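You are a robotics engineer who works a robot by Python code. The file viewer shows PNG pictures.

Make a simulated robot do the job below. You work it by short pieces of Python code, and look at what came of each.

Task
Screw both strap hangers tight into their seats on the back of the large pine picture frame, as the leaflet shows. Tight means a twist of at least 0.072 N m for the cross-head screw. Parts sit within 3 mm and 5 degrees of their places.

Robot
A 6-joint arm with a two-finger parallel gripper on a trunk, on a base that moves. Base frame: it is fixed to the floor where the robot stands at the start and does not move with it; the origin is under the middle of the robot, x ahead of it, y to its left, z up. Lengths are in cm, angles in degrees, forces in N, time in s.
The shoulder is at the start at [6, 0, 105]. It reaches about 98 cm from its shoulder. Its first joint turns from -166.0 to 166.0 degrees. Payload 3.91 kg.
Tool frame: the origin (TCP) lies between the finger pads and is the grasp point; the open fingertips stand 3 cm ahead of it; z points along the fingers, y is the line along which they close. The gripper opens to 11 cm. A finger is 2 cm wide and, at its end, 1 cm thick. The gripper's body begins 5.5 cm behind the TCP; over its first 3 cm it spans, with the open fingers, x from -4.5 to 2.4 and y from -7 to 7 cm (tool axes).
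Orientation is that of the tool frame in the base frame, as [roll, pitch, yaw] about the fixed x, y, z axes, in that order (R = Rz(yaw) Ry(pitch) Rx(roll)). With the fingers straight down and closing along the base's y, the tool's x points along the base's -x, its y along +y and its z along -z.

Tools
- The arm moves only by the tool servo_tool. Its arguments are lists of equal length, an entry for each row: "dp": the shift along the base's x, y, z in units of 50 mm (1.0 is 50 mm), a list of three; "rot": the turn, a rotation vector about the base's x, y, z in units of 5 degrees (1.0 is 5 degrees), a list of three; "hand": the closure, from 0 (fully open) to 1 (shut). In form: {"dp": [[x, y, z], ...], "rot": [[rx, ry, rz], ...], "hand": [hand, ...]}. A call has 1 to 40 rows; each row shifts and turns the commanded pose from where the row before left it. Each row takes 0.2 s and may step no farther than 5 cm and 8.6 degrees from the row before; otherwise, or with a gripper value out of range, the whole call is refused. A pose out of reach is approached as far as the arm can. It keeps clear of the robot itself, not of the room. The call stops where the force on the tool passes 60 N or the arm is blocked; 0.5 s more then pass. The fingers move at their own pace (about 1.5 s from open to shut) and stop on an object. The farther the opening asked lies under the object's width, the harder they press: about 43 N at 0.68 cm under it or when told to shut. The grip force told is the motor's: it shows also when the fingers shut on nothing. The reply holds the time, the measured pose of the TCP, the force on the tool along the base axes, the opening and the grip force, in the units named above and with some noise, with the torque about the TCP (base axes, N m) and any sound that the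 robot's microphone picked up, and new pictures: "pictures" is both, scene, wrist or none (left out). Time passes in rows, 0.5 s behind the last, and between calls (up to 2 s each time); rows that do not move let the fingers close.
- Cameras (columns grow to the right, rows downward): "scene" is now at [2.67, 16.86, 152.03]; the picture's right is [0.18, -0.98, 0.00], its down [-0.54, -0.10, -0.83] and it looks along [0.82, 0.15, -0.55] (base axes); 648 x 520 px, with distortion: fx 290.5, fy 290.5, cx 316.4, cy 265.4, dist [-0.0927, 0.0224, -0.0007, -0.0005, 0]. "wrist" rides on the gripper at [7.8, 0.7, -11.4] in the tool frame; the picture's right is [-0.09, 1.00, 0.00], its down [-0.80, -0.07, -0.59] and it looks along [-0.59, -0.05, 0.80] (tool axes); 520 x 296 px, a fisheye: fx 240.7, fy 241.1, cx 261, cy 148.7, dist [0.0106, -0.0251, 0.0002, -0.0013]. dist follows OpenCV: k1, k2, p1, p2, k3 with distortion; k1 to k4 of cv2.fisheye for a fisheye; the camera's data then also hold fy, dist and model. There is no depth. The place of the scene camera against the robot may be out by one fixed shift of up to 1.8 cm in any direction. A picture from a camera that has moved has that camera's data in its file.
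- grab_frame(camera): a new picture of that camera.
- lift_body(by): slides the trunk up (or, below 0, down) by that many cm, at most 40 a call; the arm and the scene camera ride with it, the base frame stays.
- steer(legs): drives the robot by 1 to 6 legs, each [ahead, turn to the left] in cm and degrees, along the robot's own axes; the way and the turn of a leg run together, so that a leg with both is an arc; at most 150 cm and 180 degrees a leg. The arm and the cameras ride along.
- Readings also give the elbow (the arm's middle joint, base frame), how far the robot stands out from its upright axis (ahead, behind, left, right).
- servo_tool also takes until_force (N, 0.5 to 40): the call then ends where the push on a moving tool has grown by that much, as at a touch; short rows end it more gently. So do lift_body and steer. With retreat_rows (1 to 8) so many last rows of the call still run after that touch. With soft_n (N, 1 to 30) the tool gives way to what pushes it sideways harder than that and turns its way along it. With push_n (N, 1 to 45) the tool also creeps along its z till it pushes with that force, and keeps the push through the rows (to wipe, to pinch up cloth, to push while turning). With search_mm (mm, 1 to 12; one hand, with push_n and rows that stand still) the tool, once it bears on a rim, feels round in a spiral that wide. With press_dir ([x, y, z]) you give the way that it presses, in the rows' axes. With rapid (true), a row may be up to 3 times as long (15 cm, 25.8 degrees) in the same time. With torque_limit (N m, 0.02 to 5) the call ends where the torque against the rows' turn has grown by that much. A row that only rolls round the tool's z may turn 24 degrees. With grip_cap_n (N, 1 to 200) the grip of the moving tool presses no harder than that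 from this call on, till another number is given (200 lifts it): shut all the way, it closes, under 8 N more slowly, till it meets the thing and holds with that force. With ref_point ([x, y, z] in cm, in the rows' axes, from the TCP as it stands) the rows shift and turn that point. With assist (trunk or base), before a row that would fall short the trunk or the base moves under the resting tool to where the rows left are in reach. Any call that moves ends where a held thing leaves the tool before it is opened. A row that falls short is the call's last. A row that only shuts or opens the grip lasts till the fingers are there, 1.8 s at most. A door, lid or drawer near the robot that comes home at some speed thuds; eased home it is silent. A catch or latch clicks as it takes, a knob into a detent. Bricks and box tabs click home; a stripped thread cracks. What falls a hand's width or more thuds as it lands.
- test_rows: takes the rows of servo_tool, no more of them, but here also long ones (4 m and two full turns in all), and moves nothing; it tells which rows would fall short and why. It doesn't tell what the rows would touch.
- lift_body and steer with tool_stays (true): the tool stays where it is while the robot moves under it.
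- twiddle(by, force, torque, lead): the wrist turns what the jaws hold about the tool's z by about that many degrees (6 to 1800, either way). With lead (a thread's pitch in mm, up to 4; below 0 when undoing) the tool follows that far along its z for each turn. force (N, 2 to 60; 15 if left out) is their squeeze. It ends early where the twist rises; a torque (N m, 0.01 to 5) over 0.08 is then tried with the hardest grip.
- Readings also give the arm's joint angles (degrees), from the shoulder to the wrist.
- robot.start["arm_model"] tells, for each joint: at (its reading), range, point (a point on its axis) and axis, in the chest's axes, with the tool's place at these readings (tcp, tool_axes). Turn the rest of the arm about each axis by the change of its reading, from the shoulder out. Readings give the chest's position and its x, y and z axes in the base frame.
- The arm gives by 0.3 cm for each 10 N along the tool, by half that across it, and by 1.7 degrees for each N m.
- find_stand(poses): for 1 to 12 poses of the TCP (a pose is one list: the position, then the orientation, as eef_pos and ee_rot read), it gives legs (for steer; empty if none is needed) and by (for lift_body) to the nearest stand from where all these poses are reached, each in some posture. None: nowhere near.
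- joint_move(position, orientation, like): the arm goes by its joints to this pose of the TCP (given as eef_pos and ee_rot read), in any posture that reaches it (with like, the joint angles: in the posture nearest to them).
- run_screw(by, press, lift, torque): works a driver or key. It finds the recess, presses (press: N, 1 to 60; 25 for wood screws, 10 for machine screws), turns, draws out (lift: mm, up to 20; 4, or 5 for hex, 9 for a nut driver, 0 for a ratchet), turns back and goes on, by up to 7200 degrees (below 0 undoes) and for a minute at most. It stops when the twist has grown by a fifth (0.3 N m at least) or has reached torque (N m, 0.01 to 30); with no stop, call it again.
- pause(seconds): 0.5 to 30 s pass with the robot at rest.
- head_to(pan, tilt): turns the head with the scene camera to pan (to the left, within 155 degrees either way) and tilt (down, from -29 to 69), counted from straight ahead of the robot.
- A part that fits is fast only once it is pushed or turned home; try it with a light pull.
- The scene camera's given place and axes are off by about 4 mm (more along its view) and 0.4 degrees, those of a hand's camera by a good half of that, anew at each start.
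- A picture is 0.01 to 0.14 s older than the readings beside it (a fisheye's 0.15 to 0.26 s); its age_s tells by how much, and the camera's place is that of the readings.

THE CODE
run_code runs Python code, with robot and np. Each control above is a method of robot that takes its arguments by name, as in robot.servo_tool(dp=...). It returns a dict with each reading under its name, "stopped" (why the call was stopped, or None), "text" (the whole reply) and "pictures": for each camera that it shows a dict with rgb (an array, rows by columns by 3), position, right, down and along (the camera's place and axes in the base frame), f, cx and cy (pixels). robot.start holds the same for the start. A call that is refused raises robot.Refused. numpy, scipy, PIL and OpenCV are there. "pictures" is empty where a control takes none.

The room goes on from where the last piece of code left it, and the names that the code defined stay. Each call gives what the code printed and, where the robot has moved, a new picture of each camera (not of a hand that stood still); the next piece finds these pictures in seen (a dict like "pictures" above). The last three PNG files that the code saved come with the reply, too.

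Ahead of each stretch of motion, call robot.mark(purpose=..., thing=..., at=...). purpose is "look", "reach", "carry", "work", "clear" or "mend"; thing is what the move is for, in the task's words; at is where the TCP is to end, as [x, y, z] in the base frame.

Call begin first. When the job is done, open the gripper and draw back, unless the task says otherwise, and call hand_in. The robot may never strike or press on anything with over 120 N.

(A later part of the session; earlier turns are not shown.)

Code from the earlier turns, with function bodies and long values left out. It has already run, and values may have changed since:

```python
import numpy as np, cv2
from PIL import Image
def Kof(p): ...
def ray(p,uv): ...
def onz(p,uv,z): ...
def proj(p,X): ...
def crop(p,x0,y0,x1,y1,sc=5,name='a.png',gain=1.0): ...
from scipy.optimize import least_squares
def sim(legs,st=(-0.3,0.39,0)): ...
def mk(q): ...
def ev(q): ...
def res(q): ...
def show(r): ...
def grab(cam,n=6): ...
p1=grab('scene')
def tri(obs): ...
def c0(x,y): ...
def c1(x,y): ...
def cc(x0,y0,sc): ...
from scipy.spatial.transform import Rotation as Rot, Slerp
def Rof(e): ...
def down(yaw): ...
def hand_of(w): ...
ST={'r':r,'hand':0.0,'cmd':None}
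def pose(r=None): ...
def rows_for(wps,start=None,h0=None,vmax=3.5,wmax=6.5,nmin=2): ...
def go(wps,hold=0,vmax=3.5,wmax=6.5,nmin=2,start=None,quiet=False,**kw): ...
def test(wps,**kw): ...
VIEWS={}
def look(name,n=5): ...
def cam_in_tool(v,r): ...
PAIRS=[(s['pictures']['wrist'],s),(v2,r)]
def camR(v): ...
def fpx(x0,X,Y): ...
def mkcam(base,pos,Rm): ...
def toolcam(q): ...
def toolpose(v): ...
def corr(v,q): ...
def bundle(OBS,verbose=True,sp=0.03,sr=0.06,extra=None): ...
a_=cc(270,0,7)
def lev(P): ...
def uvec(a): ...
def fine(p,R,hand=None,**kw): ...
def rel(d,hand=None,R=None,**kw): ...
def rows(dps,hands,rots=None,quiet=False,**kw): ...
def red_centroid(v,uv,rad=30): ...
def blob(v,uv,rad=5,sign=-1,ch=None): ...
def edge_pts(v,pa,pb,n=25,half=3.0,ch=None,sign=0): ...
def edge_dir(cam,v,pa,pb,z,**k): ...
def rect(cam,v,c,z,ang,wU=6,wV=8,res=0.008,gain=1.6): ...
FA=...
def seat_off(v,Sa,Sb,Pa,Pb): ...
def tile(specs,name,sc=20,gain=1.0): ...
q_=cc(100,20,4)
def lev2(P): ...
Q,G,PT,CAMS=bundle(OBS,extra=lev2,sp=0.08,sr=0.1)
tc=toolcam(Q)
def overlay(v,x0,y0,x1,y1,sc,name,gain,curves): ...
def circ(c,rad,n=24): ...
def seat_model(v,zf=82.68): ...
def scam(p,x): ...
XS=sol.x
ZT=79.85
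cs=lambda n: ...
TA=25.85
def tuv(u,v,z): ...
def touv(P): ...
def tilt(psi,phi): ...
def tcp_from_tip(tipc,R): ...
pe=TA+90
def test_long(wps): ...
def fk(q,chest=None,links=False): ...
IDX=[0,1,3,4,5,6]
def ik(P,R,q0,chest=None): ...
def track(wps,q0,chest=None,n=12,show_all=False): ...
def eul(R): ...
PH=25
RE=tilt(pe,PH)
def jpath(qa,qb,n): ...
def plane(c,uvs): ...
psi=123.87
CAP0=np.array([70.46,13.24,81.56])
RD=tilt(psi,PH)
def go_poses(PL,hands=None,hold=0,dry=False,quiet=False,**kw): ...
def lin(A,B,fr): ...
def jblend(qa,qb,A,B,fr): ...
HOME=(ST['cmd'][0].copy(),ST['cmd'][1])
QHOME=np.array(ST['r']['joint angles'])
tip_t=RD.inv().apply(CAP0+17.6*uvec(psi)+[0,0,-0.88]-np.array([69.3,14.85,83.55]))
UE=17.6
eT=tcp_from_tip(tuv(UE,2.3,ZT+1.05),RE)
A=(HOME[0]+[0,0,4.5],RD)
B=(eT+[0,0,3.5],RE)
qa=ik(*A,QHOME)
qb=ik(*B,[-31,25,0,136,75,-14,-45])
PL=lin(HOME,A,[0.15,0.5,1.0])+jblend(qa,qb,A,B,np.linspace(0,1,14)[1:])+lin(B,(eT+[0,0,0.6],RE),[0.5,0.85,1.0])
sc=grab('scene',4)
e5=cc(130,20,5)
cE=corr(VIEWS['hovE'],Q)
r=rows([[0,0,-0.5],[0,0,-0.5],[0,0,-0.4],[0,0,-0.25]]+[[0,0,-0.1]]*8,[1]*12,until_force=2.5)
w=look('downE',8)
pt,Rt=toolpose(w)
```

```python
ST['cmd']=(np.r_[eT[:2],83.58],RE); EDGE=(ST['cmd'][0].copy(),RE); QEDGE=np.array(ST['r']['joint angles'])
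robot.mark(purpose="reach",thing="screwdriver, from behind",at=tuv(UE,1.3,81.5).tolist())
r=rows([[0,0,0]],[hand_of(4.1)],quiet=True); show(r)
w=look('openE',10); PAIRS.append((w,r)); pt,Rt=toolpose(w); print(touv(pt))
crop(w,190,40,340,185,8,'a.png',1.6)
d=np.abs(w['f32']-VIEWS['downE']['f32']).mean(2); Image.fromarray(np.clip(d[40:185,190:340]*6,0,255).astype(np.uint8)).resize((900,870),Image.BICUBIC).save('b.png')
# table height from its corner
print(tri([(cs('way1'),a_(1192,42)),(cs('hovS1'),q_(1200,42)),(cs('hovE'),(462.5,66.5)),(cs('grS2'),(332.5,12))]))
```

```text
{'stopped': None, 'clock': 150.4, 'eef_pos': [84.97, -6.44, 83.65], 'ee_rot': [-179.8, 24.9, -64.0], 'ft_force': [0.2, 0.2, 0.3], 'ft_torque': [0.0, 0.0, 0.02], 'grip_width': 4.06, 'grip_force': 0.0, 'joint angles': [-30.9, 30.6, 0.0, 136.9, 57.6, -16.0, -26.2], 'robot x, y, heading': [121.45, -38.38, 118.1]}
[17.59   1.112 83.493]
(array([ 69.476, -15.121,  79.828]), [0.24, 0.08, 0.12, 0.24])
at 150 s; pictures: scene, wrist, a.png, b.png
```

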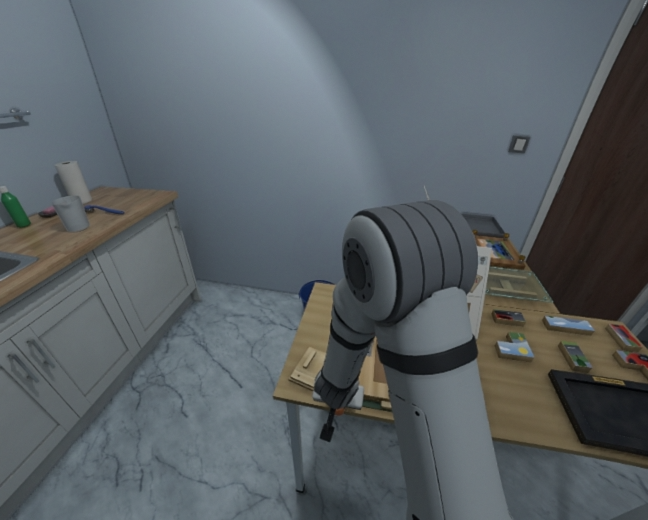

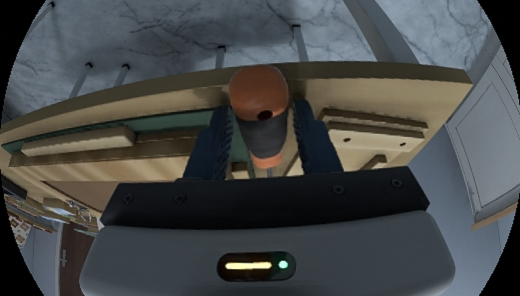

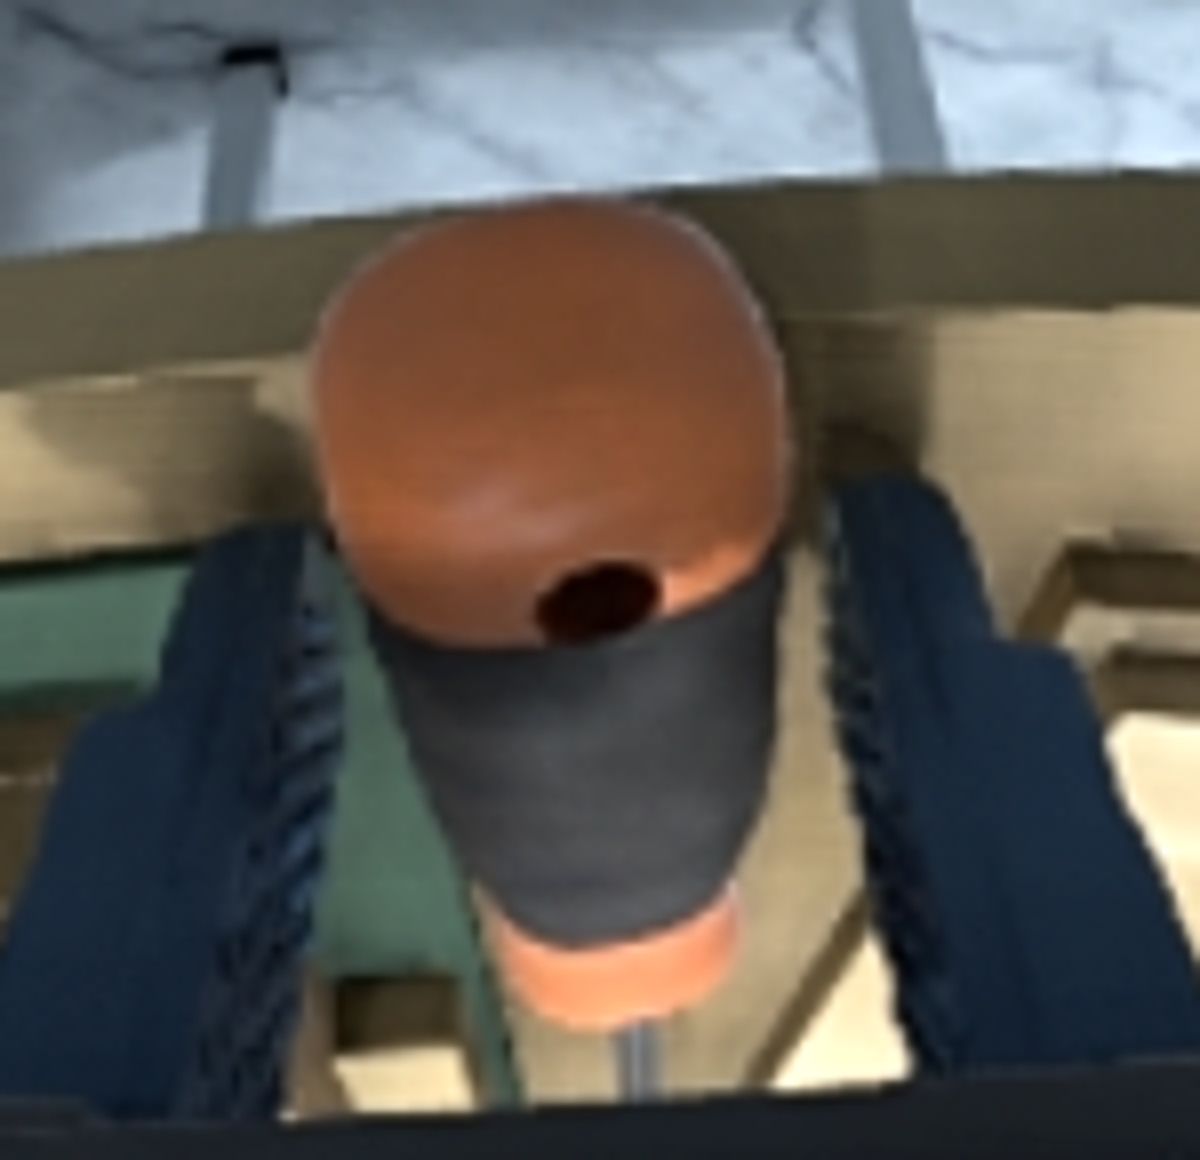

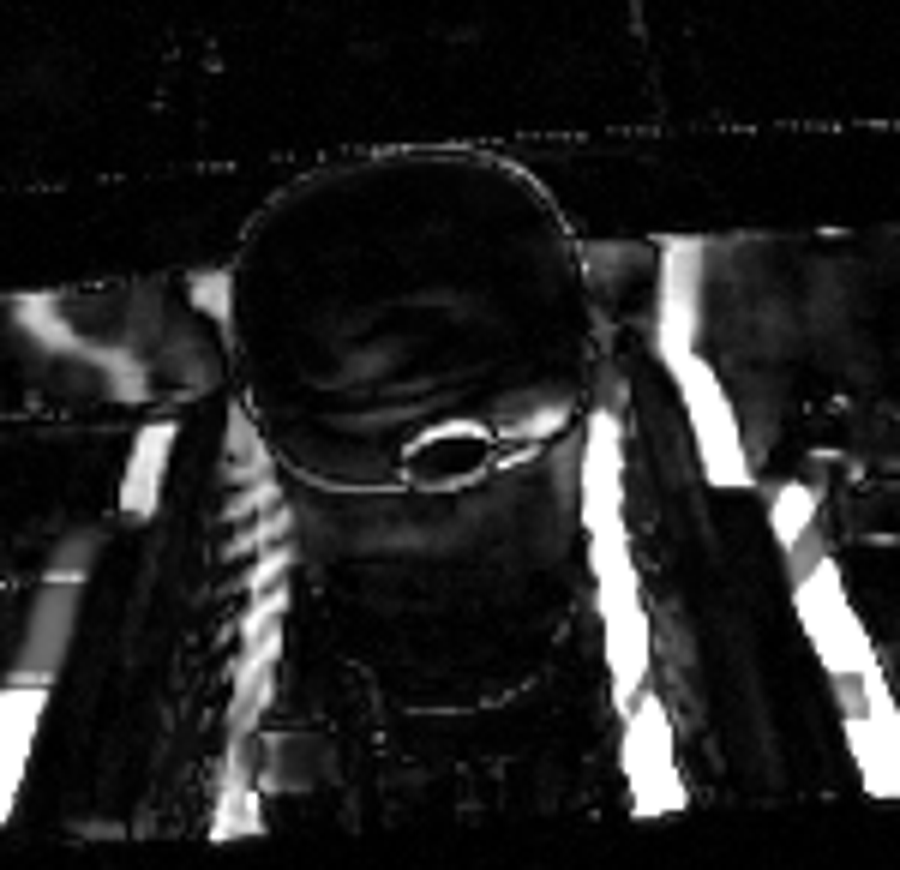

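```python
PHH=87.2
def pivot_pose(a):
    ph=PH+a*(PHH-PH); R=tilt(pe,ph); z0=83.58-3*np.cos(np.radians(PH))
    z=z0+(81.42-z0)*a+0.45*np.sin(np.pi*a)**0.8 if 0<a<1 else (z0 if a<=0 else 81.42)
    return (tcp_from_tip(tuv(UE,2.3+(4.25-2.3)*a**2,z),R),R)
fr=np.cumsum([0.3,0.6]+[1]*11+[0.6,0.3]); fr/=fr[-1]
PIV=[pivot_pose(a) for a in fr]; print(touv(PIV[-1][0]))
go_poses(PIV,dry=True)
r=go_poses(PIV,hands=[hand_of(4.1)]*len(PIV),hold=3,until_force=6)
w=look('behind',10); PAIRS.append((w,r)); pt,Rt=toolpose(w); print(touv(pt),np.degrees(np.arcsin(Rt[2,2])),np.degrees(np.arctan2(Rt[1,2],Rt[0,2])))
crop(w,170,40,360,190,7,'a.png',1.6)
sc=grab('scene',4); crop(sc,300,345,400,445,10,'b.png',1.3)
```

```text
[17.6    1.254 81.567]
15 max step 0.3861365563021958 4.859375000000017 every row is in reach
clock: 154.2
eef_pos: [85.0, -6.36, 81.52]
ee_rot: [178.9, 87.2, -65.1]
ft_force: [-0.1, 0.0, 0.9]
mean force: [0.16, -0.63, 0.96]
ft_torque: [0.05, 0.02, 0.01]
grip_width: 4.07
grip_force: 0.0
joint angles: [-44.6, 66.0, 0.0, 138.6, 48.4, -103.9, 18.2]
elbow: [82.63, -21.23, 117.67]
joints allow a turn about the tool's z of: [150.0, -190.0]
trunk travel left (down, up): [-47.5, 13.5]
robot x, y, heading: [121.45, -38.38, 118.1]
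stands out: [48.2, 26.0, 34.8, 26.3]
chest position: [121.6, -37.87, 104.97]
chest axes: [[-0.4688, 0.8833, -0.0001], [-0.8833, -0.4688, -0.0001], [-0.0001, 0.0, 1.0]]
head pan, tilt: [10.2, 33.5]
[17.743  1.235 81.595] -3.008128003850143 115.94855849632475
at 154 s; pictures: scene, wrist, a.png, b.png
```

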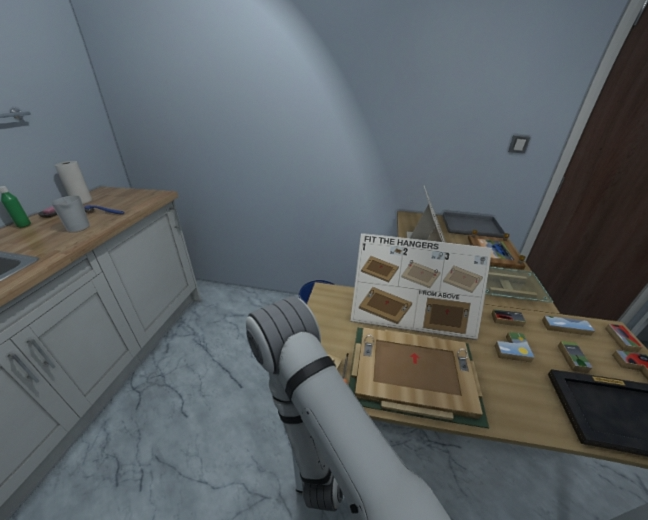

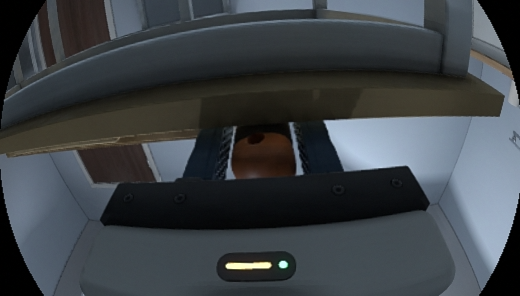

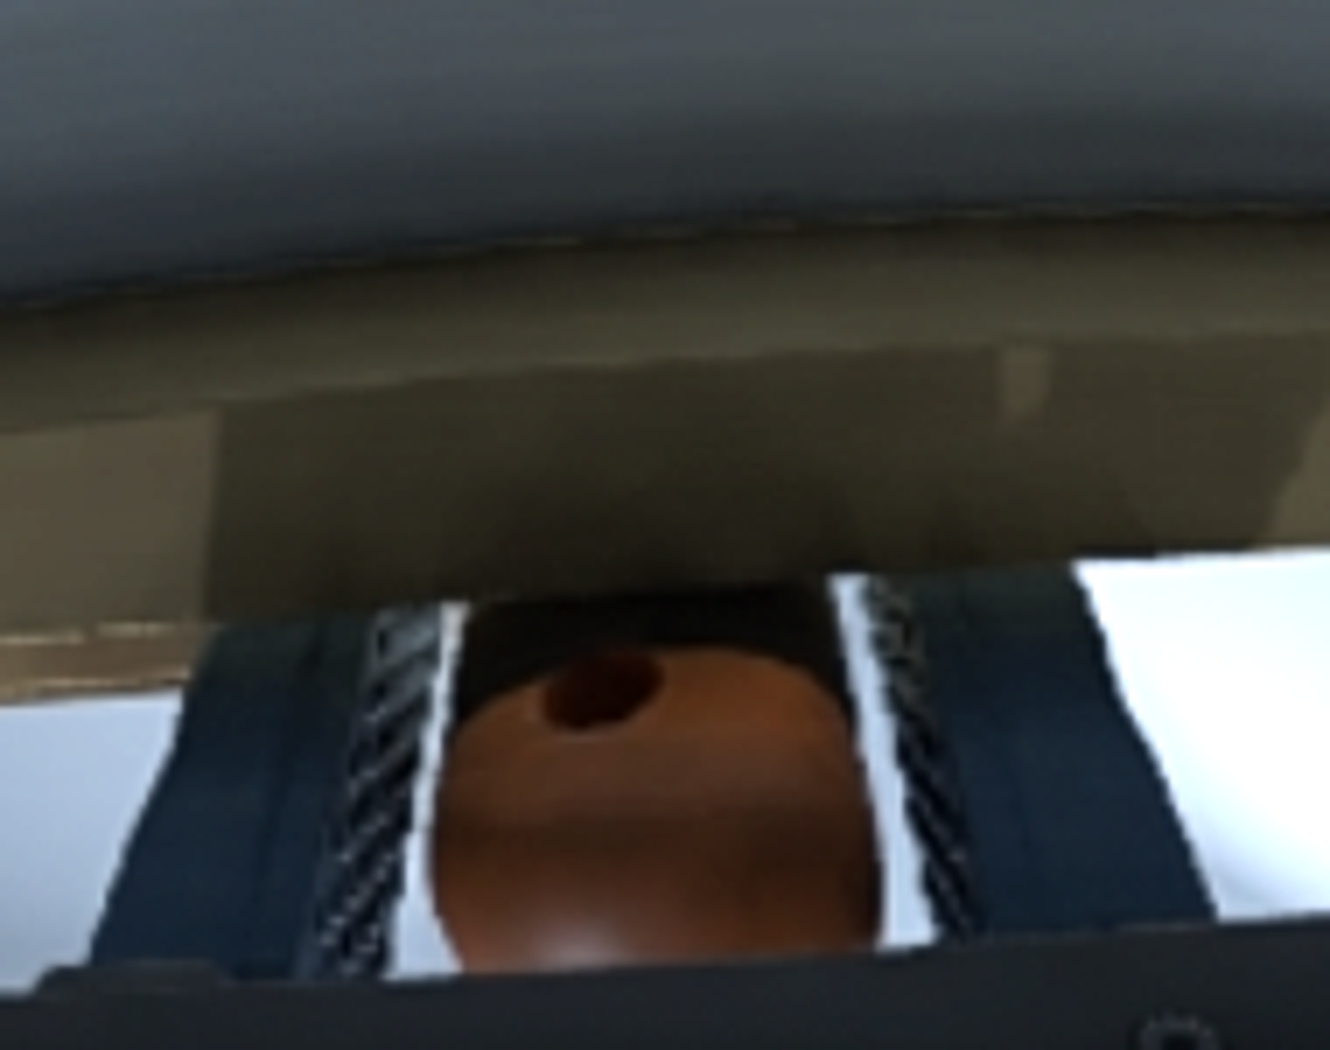

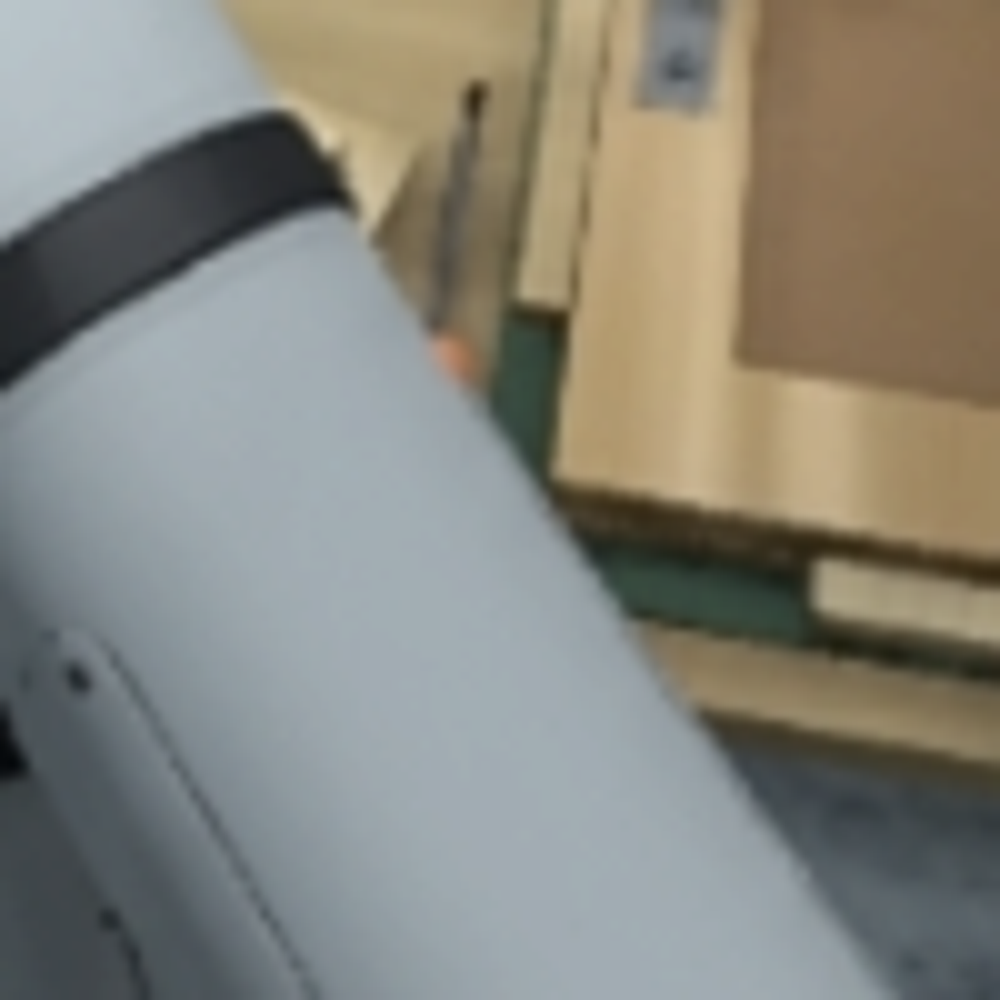

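```python
f7=cc(170,40,7); g8=cc(190,40,8); vb=VIEWS['behind']; cb=corr(vb,Q); vo=VIEWS['openE']; co=corr(vo,Q)
def ang(c,a,b): d=ray(c,[a,b]); return np.arccos(d[0]@d[1])
# cap width from the top view, where the cap centre is known
capE=onz(co,g8(550,410),81.58); Dw=ang(co,g8(312,410),g8(788,410))*np.linalg.norm(capE-co['position']); print('cap',touv(capE),'width',Dw)
hT=onz(co,g8(598,603),83.23); print('top hole',touv(hT))
a=ang(tc,f7(429,865),f7(886,865)); dist=Dw/a; print('cap in tool',tc['position']+ray(tc,f7(657,865))[0]*dist, 'world',touv(cb['position']+ray(cb,f7(657,865))[0]*dist))
d=ray(cb,f7(603,690))[0]; 
for zb in (79.8,79.93,80.05): print(zb,touv(onz(cb,f7(603,690),zb)))
for zb in (79.75,79.85,79.95): print('edge',zb,touv(onz(cb,[f7(455,602),f7(850,574)],zb).mean(0)))
print('tri hole line; edge tri:')
n1,e1=plane(cb,[f7(20,632),f7(455,602),f7(850,574),f7(1300,546)]); n2,e2=plane(co,[g8(20,385),g8(250,358),g8(900,312),g8(1180,306)])
print(touv(np.linalg.solve(np.array([n1,n2,uvec(TA)]),[e1,e2,uvec(TA)@tuv(17.6,0,0)])))
```

```text
cap [17.588 -0.901 81.58 ] width 3.2678524979918406
top hole [17.324 -0.85  83.23 ]
cap in tool [ 0.042  0.063 -2.179] world [17.683 -0.943 81.668]
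79.8 [17.871 -1.591 79.8  ]
79.93 [17.889 -1.373 79.93 ]
80.05 [17.905 -1.171 80.05 ]
edge 79.75 [17.561 -0.356 79.75 ]
edge 79.85 [17.569 -0.164 79.85 ]
edge 79.95 [17.577  0.029 79.95 ]
tri hole line; edge tri:
[17.6    0.011 79.917]
at 154 s; pictures: none, as the robot has not moved
```

```python
r=rows([[0,0,0]]*2,[1,1],grip_cap_n=200)
GRIP=(ST['cmd'][0].copy(),ST['cmd'][1]); QG=np.array(r['joint angles']); LT=15.4
A1p=(GRIP[0]+[0,0,3.0],GRIP[1]); A2p=(tuv(17.8,3.5,89.5),tilt(pe,76))
headL=np.array([82.82,11.43,83.42]); Bv=(headL+[0,0,LT+3.0],down(FA-90))
q2=track([A1p,A2p],QG); qv=ik(*Bv,[-11,31,0,92,0,57,13]); print(qv)
def ease(n,k0=2,k1=3):
    w=np.minimum(np.minimum((np.arange(n)+1)/k0,(n-np.arange(n))/k1),1.0); return np.cumsum(w)/w.sum()
UP=lin(GRIP,A1p,[0.15,0.5,1.0])+lin(A1p,A2p,[0.33,0.66,1.0])+jblend(q2,qv,A2p,Bv,ease(20,1,3))
for P,R in UP: print(np.round(touv(P),1),'tip',np.round(touv(P+R.apply([0,0,LT])),1),'cam',np.round(touv(P+R.apply([9.8,0.7,-11.4])),1))
go_poses(UP,dry=True)
```

```text
clock: 155.1
eef_pos: [85.01, -6.36, 81.52]
ee_rot: [179.7, 87.2, -64.3]
ft_force: [1.2, 0.9, 1.2]
mean force: [0.52, 0.05, 0.88]
ft_torque: [0.04, 0.02, 0.03]
grip_width: 3.26
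grip_force: 43.1
joint angles: [-44.6, 66.0, 0.0, 138.6, 48.4, -103.9, 18.2]
elbow: [82.63, -21.23, 117.67]
joints allow a turn about the tool's z of: [150.0, -190.0]
trunk travel left (down, up): [-47.5, 13.5]
robot x, y, heading: [121.45, -38.38, 118.1]
stands out: [48.2, 26.0, 34.8, 26.3]
chest position: [121.6, -37.87, 104.98]
chest axes: [[-0.4688, 0.8833, -0.0001], [-0.8833, -0.4688, 0.0], [0.0, 0.0, 1.0]]
head pan, tilt: [10.2, 33.5]
[ -45.   61.  142.   48. -102.   16.] maxstep 0 
[-40.  43. 146.  41. -83.   6.] maxstep 2 
[-11.31   29.624   0.     90.962  -0.     59.411  13.223]
[17.6  1.3 82. ] tip [17.6 16.6 81.3] cam [ 16.9 -10.6  72.8]
[17.6  1.3 83.1] tip [17.6 16.6 82.3] cam [ 16.9 -10.6  73.8]
[17.6  1.3 84.6] tip [17.6 16.6 83.8] cam [ 16.9 -10.6  75.3]
[17.7  2.  86.2] tip [17.7 17.3 84.5] cam [ 17.  -10.4  77.7]
[17.7  2.7 87.8] tip [17.7 17.9 85.1] cam [ 17.  -10.2  80.2]
[17.8  3.5 89.5] tip [17.8 18.4 85.8] cam [17.1 -9.9 82.7]
[16.8  5.  88.1] tip [16.6 19.6 83.1] cam [15.8 -9.  82.6]
[15.8  6.4 87. ] tip [15.3 20.5 80.8] cam [14.6 -7.9 82.7]
[14.7  7.8 86.1] tip [13.8 21.3 78.9] cam [13.5 -6.9 83.1]
[13.7  9.1 85.5] tip [12.4 22.  77.2] cam [12.6 -5.8 83.7]
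[12.8 10.3 85.2] tip [11.1 22.5 76. ] cam [11.9 -4.7 84.5]
[12.  11.4 85.1] tip [ 9.8 22.9 75.1] cam [11.4 -3.6 85.6]
[11.4 12.5 85.2] tip [ 8.8 23.2 74.4] cam [11.1 -2.5 86.8]
[11.  13.5 85.6] tip [ 8.1 23.3 74.1] cam [11.1 -1.3 88.2]
[10.9 14.4 86.2] tip [ 7.7 23.4 74.1] cam [11.2 -0.2 89.8]
[10.9 15.2 87. ] tip [ 7.6 23.3 74.3] cam [11.6  0.9 91.5]
[11.3 16.  88. ] tip [ 7.9 23.1 74.8] cam [12.3  2.  93.4]
[12.  16.6 89.1] tip [ 8.6 22.9 75.4] cam [13.1  3.  95.4]
[12.9 17.2 90.4] tip [ 9.7 22.5 76.3] cam [14.1  4.  97.6]
[14.1 17.7 91.9] tip [11.2 22.1 77.4] cam [15.3  5.  99.9]
[15.5 18.  93.6] tip [13.1 21.6 78.8] cam [ 16.6   5.8 102.3]
[17.2 18.3 95.4] tip [15.2 20.9 80.3] cam [ 18.1   6.6 104.9]
[19.1 18.4 97.3] tip [17.8 20.1 82.1] cam [ 19.6   7.3 107.5]
[21.2 18.3 99.5] tip [20.5 19.2 84.1] cam [ 21.2   7.9 110.3]
[ 22.7  18.2 101. ] tip [22.5 18.5 85.6] cam [ 22.3   8.2 112.2]
[ 23.5  18.1 101.8] tip [23.5 18.1 86.4] cam [ 22.8   8.3 113.2]
26 max step 3.0028150198004213 5.641319946864606 every row is in reach
at 155 s; pictures: scene, wrist
```

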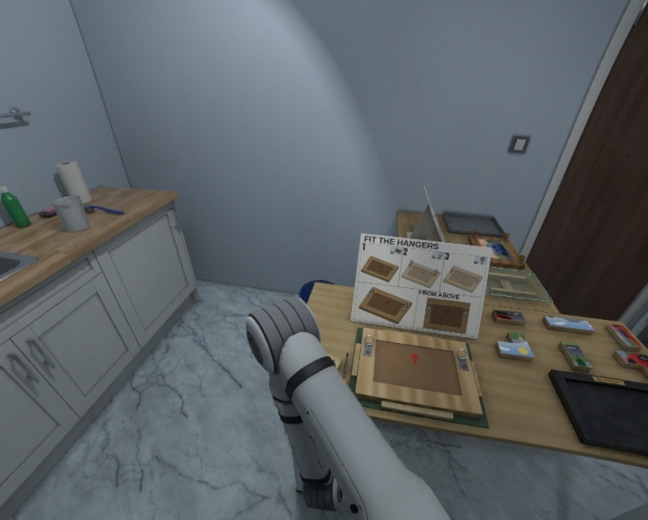

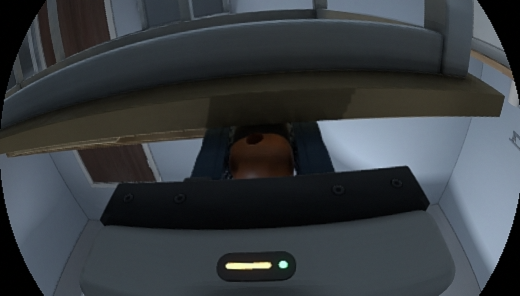

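```python
def tipswing(qa,qb,A,B,fr,bump=(0,0,0),wr=None):
    ta=A[0]+A[1].apply([0,0,LT]); tb=B[0]+B[1].apply([0,0,LT]); out=[]; q=qa.copy(); QS=[]
    ea=(A[1]*Rot.from_matrix(fk(qa)[1]).inv()).as_rotvec(); eb=(B[1]*Rot.from_matrix(fk(qb)[1]).inv()).as_rotvec()
    for a in fr:
        t=ta+a*(tb-ta)+np.sin(np.pi*a)*np.array(bump); qq=qa+a*(qb-qa)
        def f(x):
            z=qq.copy(); z[[0,1,3]]=x; P,Rm=fk(z); return P+Rm[:,2]*LT-t
        x=least_squares(f,q[[0,1,3]]).x; q=qq.copy(); q[[0,1,3]]=x; R=Rot.from_rotvec((1-a)*ea+a*eb)*Rot.from_matrix(fk(q)[1])
        out.append((t-R.apply([0,0,LT]),R)); QS.append(q.copy())
    return out,QS
A2p=(GRIP[0]+[0,0,5.0]+1.0*uvec(pe),tilt(pe,84)); q2=track([A2p],QG)
SW,QS=tipswing(q2,qv,A2p,Bv,ease(20,1,3),bump=(0,0,2.5))
UP=lin(GRIP,A2p,[0.1,0.32,0.64,1.0])+SW
for (P,R),q in zip(SW,QS): print(np.round(touv(P),1),'tip',np.round(touv(P+R.apply([0,0,LT])),1),'cam',np.round(touv(P+R.apply([9.8,0.7,-11.4])),1),np.round(q[IDX]))
go_poses(UP,dry=True)
```

```text
[-43.  55. 143.  45. -97.  13.] maxstep 1 
[17.9  2.5 88.4] tip [17.9 17.6 85.4] cam [ 16.6 -10.6  81.1] [-42.  47. 146.  43. -89.  13.]
[18.3  2.8 90.1] tip [18.2 17.6 85.9] cam [ 16.5 -10.8  84. ] [-40.  41. 148.  40. -80.  13.]
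[18.8  3.2 91.7] tip [18.5 17.7 86.4] cam [ 16.5 -10.8  86.7] [-38.  34. 149.  38. -72.  13.]
[19.3  3.6 93.1] tip [18.8 17.7 86.8] cam [ 16.7 -10.7  89.3] [-35.  29. 149.  36. -64.  13.]
[19.9  4.1 94.4] tip [19.1 17.7 87.2] cam [ 17.1 -10.4  91.7] [-32.  23. 149.  33. -56.  13.]
[20.5  4.6 95.5] tip [19.5 17.7 87.5] cam [ 17.7 -10.   93.9] [-29.  19. 148.  31. -47.  13.]
[21.2  5.2 96.6] tip [19.8 17.8 87.8] cam [18.3 -9.5 95.9] [-26.  16. 147.  28. -39.  13.]
[21.8  5.8 97.6] tip [20.1 17.8 88. ] cam [19.  -8.9 97.9] [-23.  13. 145.  26. -31.  13.]
[22.4  6.5 98.4] tip [20.4 17.8 88.1] cam [19.8 -8.2 99.8] [-20.  11. 143.  24. -23.  13.]
[22.9  7.3 99.2] tip [20.7 17.9 88.2] cam [ 20.6  -7.4 101.6] [-17.   9. 140.  21. -15.  13.]
[23.4  8.2 99.9] tip [21.  17.9 88.2] cam [ 21.4  -6.4 103.3] [-15.   9. 137.  19.  -6.  13.]
[ 23.8   9.1 100.6] tip [21.3 17.9 88.2] cam [ 22.2  -5.2 105. ] [-13.   9. 133.  17.   2.  13.]
[ 24.2  10.2 101.1] tip [21.6 17.9 88.1] cam [ 22.9  -3.8 106.6] [-12.  10. 128.  14.  10.  13.]
[ 24.4  11.4 101.6] tip [21.9 18.  87.9] cam [ 23.4  -2.2 108.1] [-11.  12. 123.  12.  18.  13.]
[ 24.5  12.6 101.9] tip [22.2 18.  87.6] cam [ 23.8  -0.4 109.5] [-10.  14. 118.   9.  27.  13.]
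[ 24.5  14.  102.1] tip [22.5 18.  87.4] cam [ 24.    1.6 110.7] [-10.  17. 112.   7.  35.  13.]
[ 24.3  15.3 102.2] tip [22.8 18.1 87.1] cam [ 23.9   3.8 111.8] [-10.  21. 105.   5.  43.  13.]
[ 24.   16.7 102.1] tip [23.2 18.1 86.8] cam [ 23.5   6.  112.6] [-10.  25.  98.   2.  51.  13.]
[ 23.6  17.7 101.9] tip [23.4 18.1 86.5] cam [ 23.1   7.5 113. ] [-11.  28.  93.   1.  57.  13.]
[ 23.5  18.1 101.8] tip [23.5 18.1 86.4] cam [ 22.8   8.3 113.2] [-11.  30.  91.  -0.  59.  13.]
24 max step 1.9147284130993063 6.301288437206421 would fall short: row 6, 7, 8, 9, 10, 11, 13, 21, 22 (row 6: joint 3 at its end (1 is at the shoulder); short by 1.0 cm and 3.0 degrees; another posture of the arm reaches the last pose; with assist the robot looks for a place from which the rows are in reach)
at 155 s; pictures: scene, wrist
```

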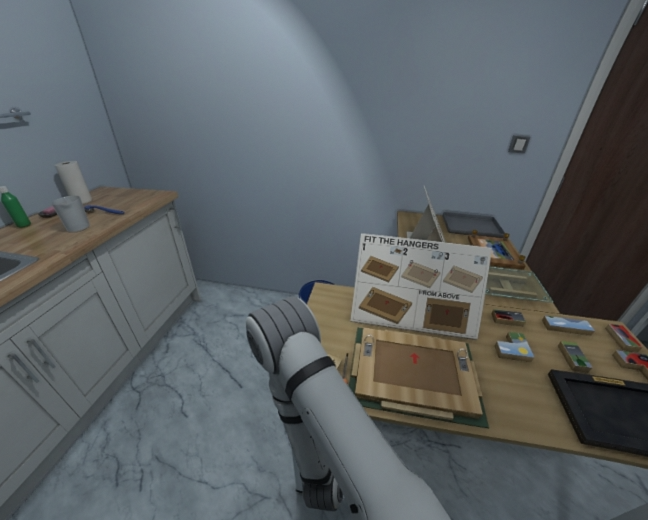

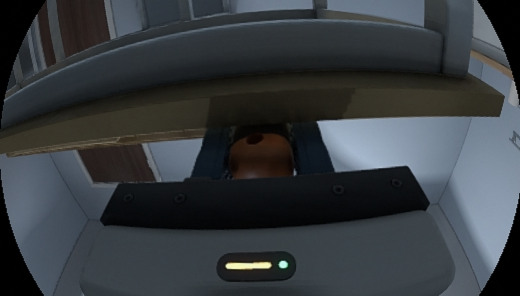

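```python
def tipswing2(qa,qb,A,B,fr,off):
    ta=A[0]+A[1].apply([0,0,LT]); tb=B[0]+B[1].apply([0,0,LT]); out=[]; q=qa.copy(); QS=[]
    ea=(A[1]*Rot.from_matrix(fk(qa)[1]).inv()).as_rotvec(); eb=(B[1]*Rot.from_matrix(fk(qb)[1]).inv()).as_rotvec()
    for a in fr:
        t=ta+a*(tb-ta)+off(a); qq=qa+a*(qb-qa)
        def f(x):
            z=qq.copy(); z[[0,1,3]]=x; P,Rm=fk(z); return P+Rm[:,2]*LT-t
        x=least_squares(f,q[[0,1,3]]).x; q=qq.copy(); q[[0,1,3]]=x; R=Rot.from_rotvec((1-a)*ea+a*eb)*Rot.from_matrix(fk(q)[1])
        out.append((t-R.apply([0,0,LT]),R)); QS.append(q.copy())
    return out,QS
off=lambda a:np.sin(np.pi*a**0.65)*4.5*uvec(pe)+np.sin(np.pi*a)*np.array([0,0,2.5])
A2p=(GRIP[0]+[0,0,5.0]+1.5*uvec(pe),tilt(pe,84)); q2=track([A2p],QG)
SW,QS=tipswing2(q2,qv,A2p,Bv,ease(21,1,3),off)
UP=lin(GRIP,A2p,[0.1,0.32,0.64,1.0])+SW
for (P,R),q in zip(SW,QS): print(np.round(touv(P),1),'tip',np.round(touv(P+R.apply([0,0,LT])),1),'cam',np.round(touv(P+R.apply([9.8,0.7,-11.4])),1),np.round(q[IDX]))
go_poses(UP,dry=True)
```

```text
[-42.  54. 143.  44. -97.  12.] maxstep 1 
[17.6  4.8 88. ] tip [17.9 20.  85.4] cam [15.9 -8.  80.3] [-40.  49. 142.  42. -89.  12.]
[17.9  6.  89.5] tip [18.2 21.  85.9] cam [15.5 -7.3 82.8] [-37.  43. 143.  40. -81.  12.]
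[18.3  7.  91. ] tip [18.5 21.6 86.3] cam [15.4 -6.7 85.4] [-35.  38. 143.  38. -73.  12.]
[18.8  7.8 92.3] tip [18.8 22.1 86.7] cam [15.6 -6.3 87.8] [-32.  33. 143.  35. -65.  12.]
[19.4  8.4 93.6] tip [19.1 22.4 87.1] cam [16.  -5.8 90.2] [-30.  29. 143.  33. -58.  12.]
[20.   9.  94.8] tip [19.4 22.5 87.4] cam [16.6 -5.4 92.4] [-27.  25. 142.  31. -50.  12.]
[20.6  9.6 95.9] tip [19.7 22.6 87.7] cam [17.3 -5.  94.5] [-25.  21. 141.  29. -42.  13.]
[21.3 10.1 96.9] tip [19.9 22.5 87.9] cam [18.1 -4.6 96.5] [-22.  18. 140.  27. -34.  13.]
[21.9 10.5 97.8] tip [20.2 22.4 88.1] cam [18.9 -4.2 98.4] [-19.  16. 138.  24. -26.  13.]
[22.5 11.  98.6] tip [20.5 22.2 88.2] cam [ 19.8  -3.7 100.2] [-17.  14. 136.  22. -19.  13.]
[23.  11.5 99.4] tip [20.8 21.9 88.2] cam [ 20.7  -3.1 101.9] [-15.  13. 133.  20. -11.  13.]
[ 23.5  12.  100.1] tip [21.1 21.6 88.2] cam [ 21.5  -2.5 103.6] [-13.  13. 130.  18.  -3.  13.]
[ 23.9  12.6 100.7] tip [21.4 21.2 88.1] cam [ 22.3  -1.7 105.2] [-12.  13. 127.  16.   5.  13.]
[ 24.2  13.2 101.2] tip [21.7 20.8 88. ] cam [ 22.9  -0.7 106.7] [-11.  14. 123.  13.  13.  13.]
[ 24.4  13.9 101.6] tip [22.  20.4 87.8] cam [ 23.4   0.4 108.2] [-10.  15. 119.  11.  20.  13.]
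[ 24.5  14.7 101.9] tip [22.3 20.  87.6] cam [ 23.8   1.7 109.5] [ -9.  17. 114.   9.  28.  13.]
[ 24.5  15.5 102.1] tip [22.6 19.5 87.3] cam [ 23.9   3.2 110.7] [ -9.  19. 109.   7.  36.  13.]
[ 24.3  16.4 102.1] tip [22.9 19.  87. ] cam [ 23.8   4.8 111.8] [-10.  22. 103.   4.  44.  13.]
[ 23.9  17.2 102.1] tip [23.2 18.6 86.7] cam [ 23.5   6.5 112.6] [-10.  26.  97.   2.  52.  13.]
[ 23.6  17.8 101.9] tip [23.4 18.3 86.5] cam [ 23.1   7.7 113. ] [-11.  28.  93.   1.  57.  13.]
[ 23.5  18.1 101.8] tip [23.5 18.1 86.4] cam [ 22.8   8.3 113.2] [-11.  30.  91.  -0.  59.  13.]
25 max step 2.5118907414839233 6.04288566445279 every row is in reach
at 155 s; pictures: scene, wrist
```

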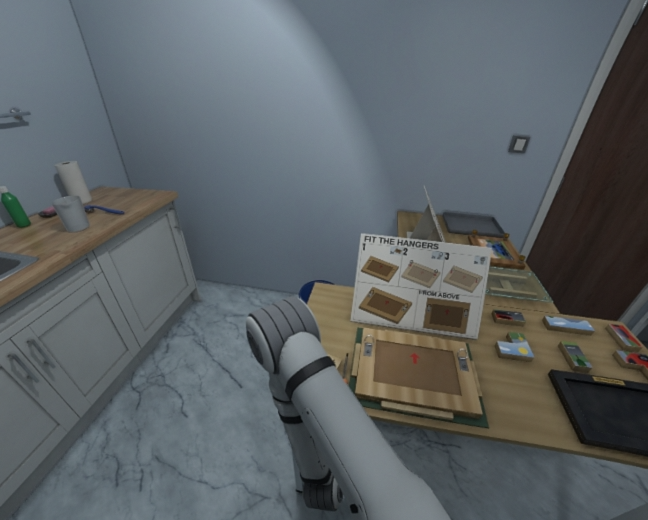

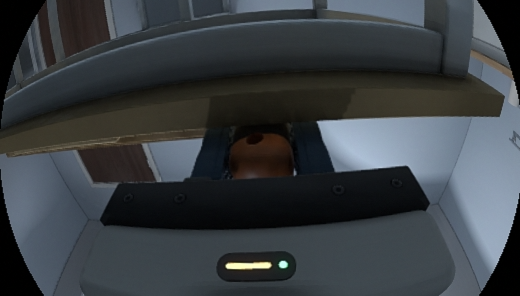

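```python
robot.mark(purpose="carry",thing="screwdriver",at=Bv[0].tolist())
r=go_poses(UP,hold=3)
w=look('upL',12); PAIRS.append((w,r)); pt,Rt=toolpose(w); print(pt,Rt[:,2])
axp=[[0,0,z] for z in np.arange(7,15.5,1.2)]+[[0,0,LT]]
overlay(w,225,25,305,115,12,'a.png',1.4,[(proj(tc,axp),(0,255,0))])
crop(w,190,20,340,185,7,'b.png',1.4)
sc=grab('scene',6); crop(sc,335,280,415,370,11,'c.png',1.3)
```

```text
clock: 160.9
eef_pos: [82.92, 11.26, 101.87]
ee_rot: [180.0, -0.1, -64.1]
ft_force: [0.3, 0.4, -1.1]
mean force: [-0.18, -0.23, -0.61]
ft_torque: [0.02, -0.02, -0.03]
grip_width: 3.28
grip_force: 43.4
joint angles: [-11.4, 29.6, 0.0, 91.1, 0.0, 59.4, 13.5]
elbow: [104.38, -14.61, 137.78]
joints allow a turn about the tool's z of: [160.0, -180.0]
trunk travel left (down, up): [-47.5, 13.5]
robot x, y, heading: [121.45, -38.38, 118.1]
stands out: [66.7, 26.0, 26.3, 26.3]
chest position: [121.59, -37.86, 104.97]
chest axes: [[-0.4689, 0.8833, -0.0002], [-0.8833, -0.4689, -0.0001], [-0.0002, 0.0002, 1.0]]
head pan, tilt: [10.2, 33.5]
[ 82.852  11.312 101.721] [ 0.003 -0.003 -1.   ]
at 161 s; pictures: scene, wrist, a.png, b.png, c.png
```

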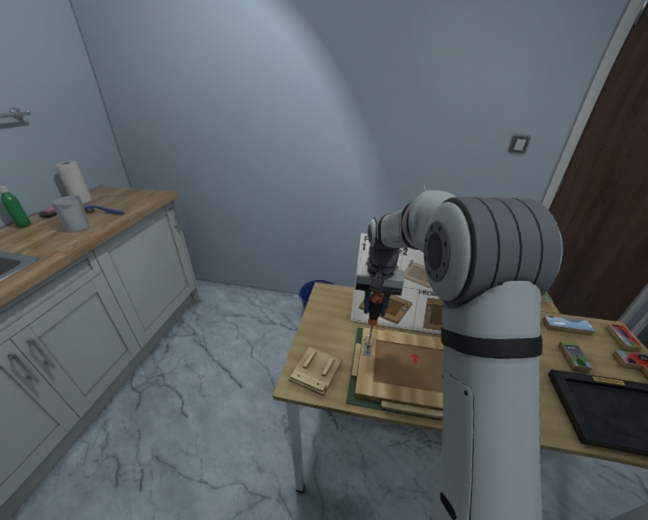

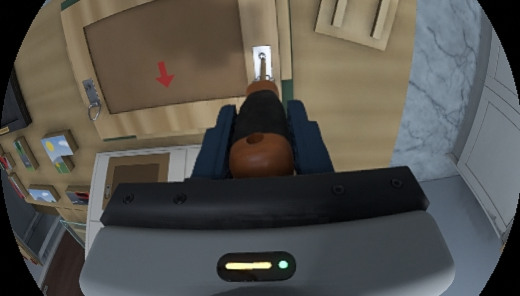

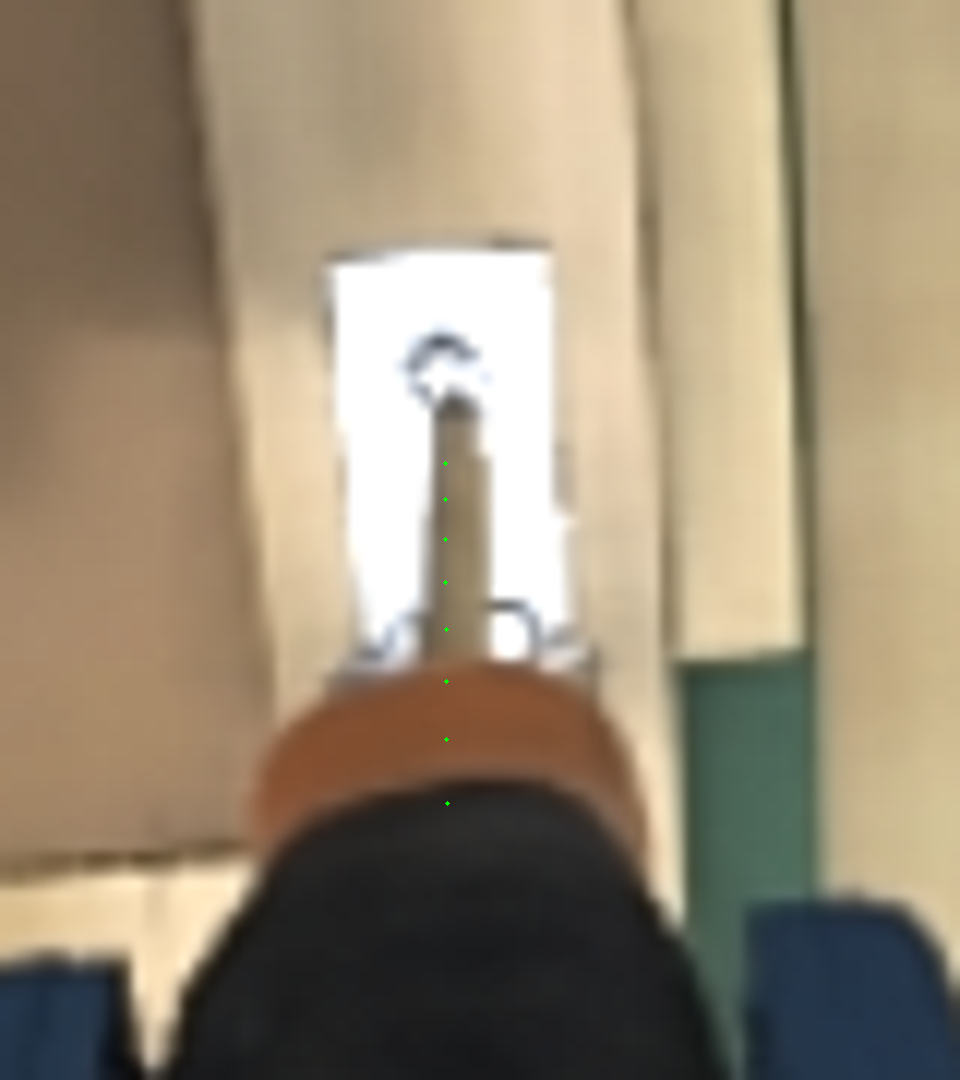

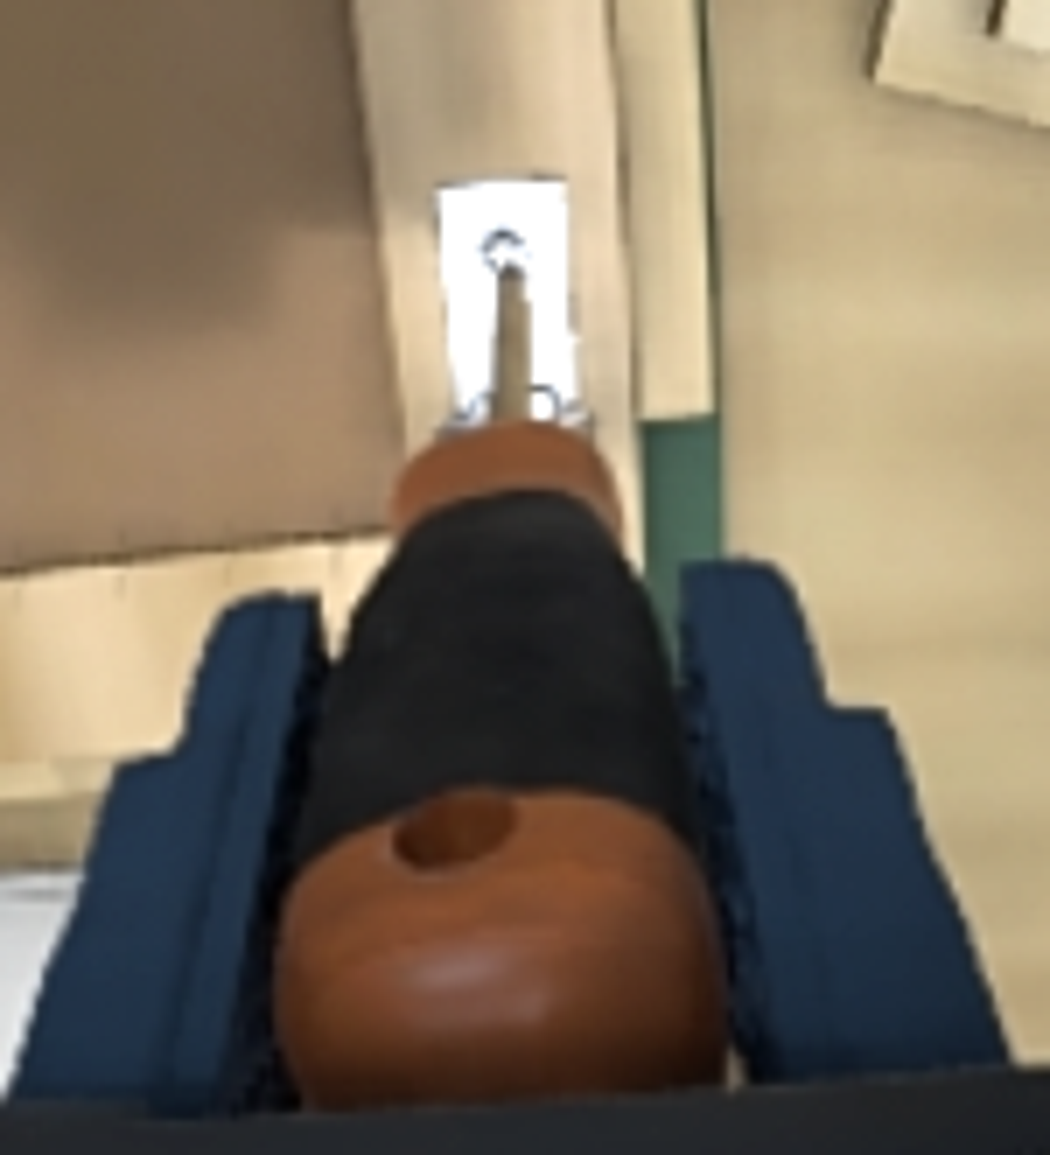

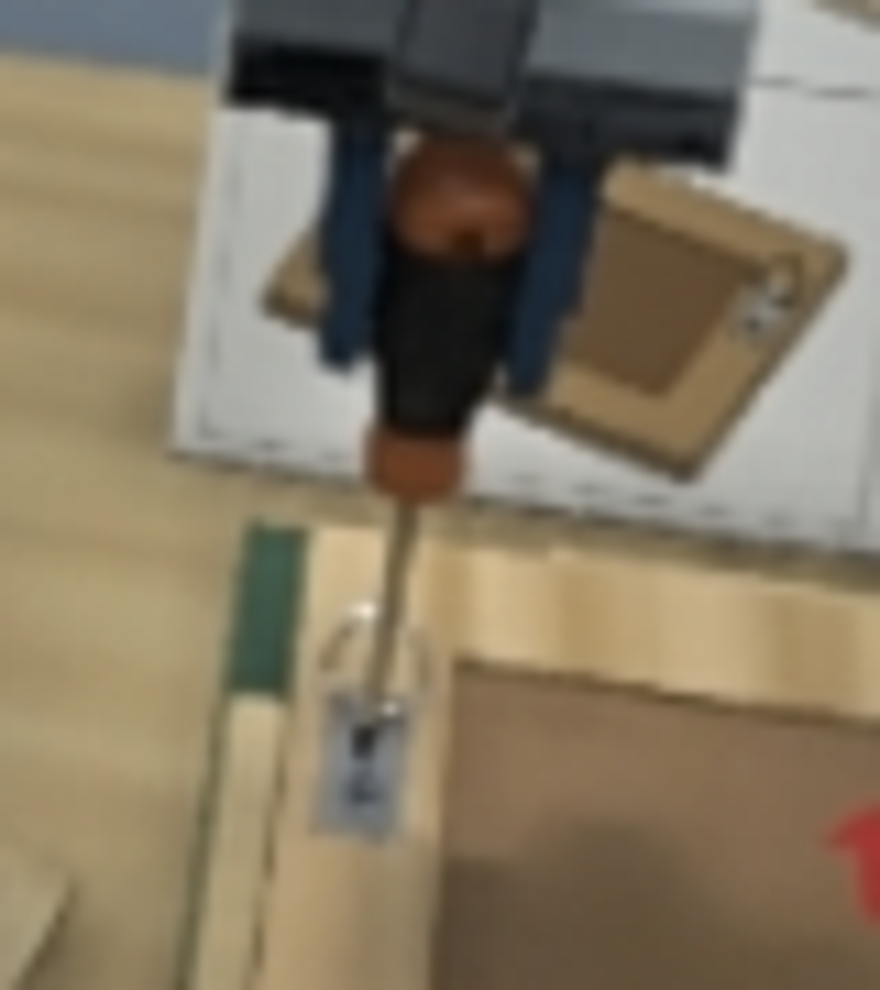

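```python
sc=grab('scene',16); scU=scam(sc,XS); crop(sc,355,325,385,362,28,'a.png',1.4)
crop(VIEWS['upL'],245,40,280,80,26,'b.png',0.9)
crop(VIEWS['hovD'],255,135,285,165,26,'c.png',1.3)
print(sc['position'],p1['position'])
```

```text
[105.52 -43.37 152.03] [105.52 -43.38 152.03]
at 161 s; pictures: a.png, b.png, c.png
```

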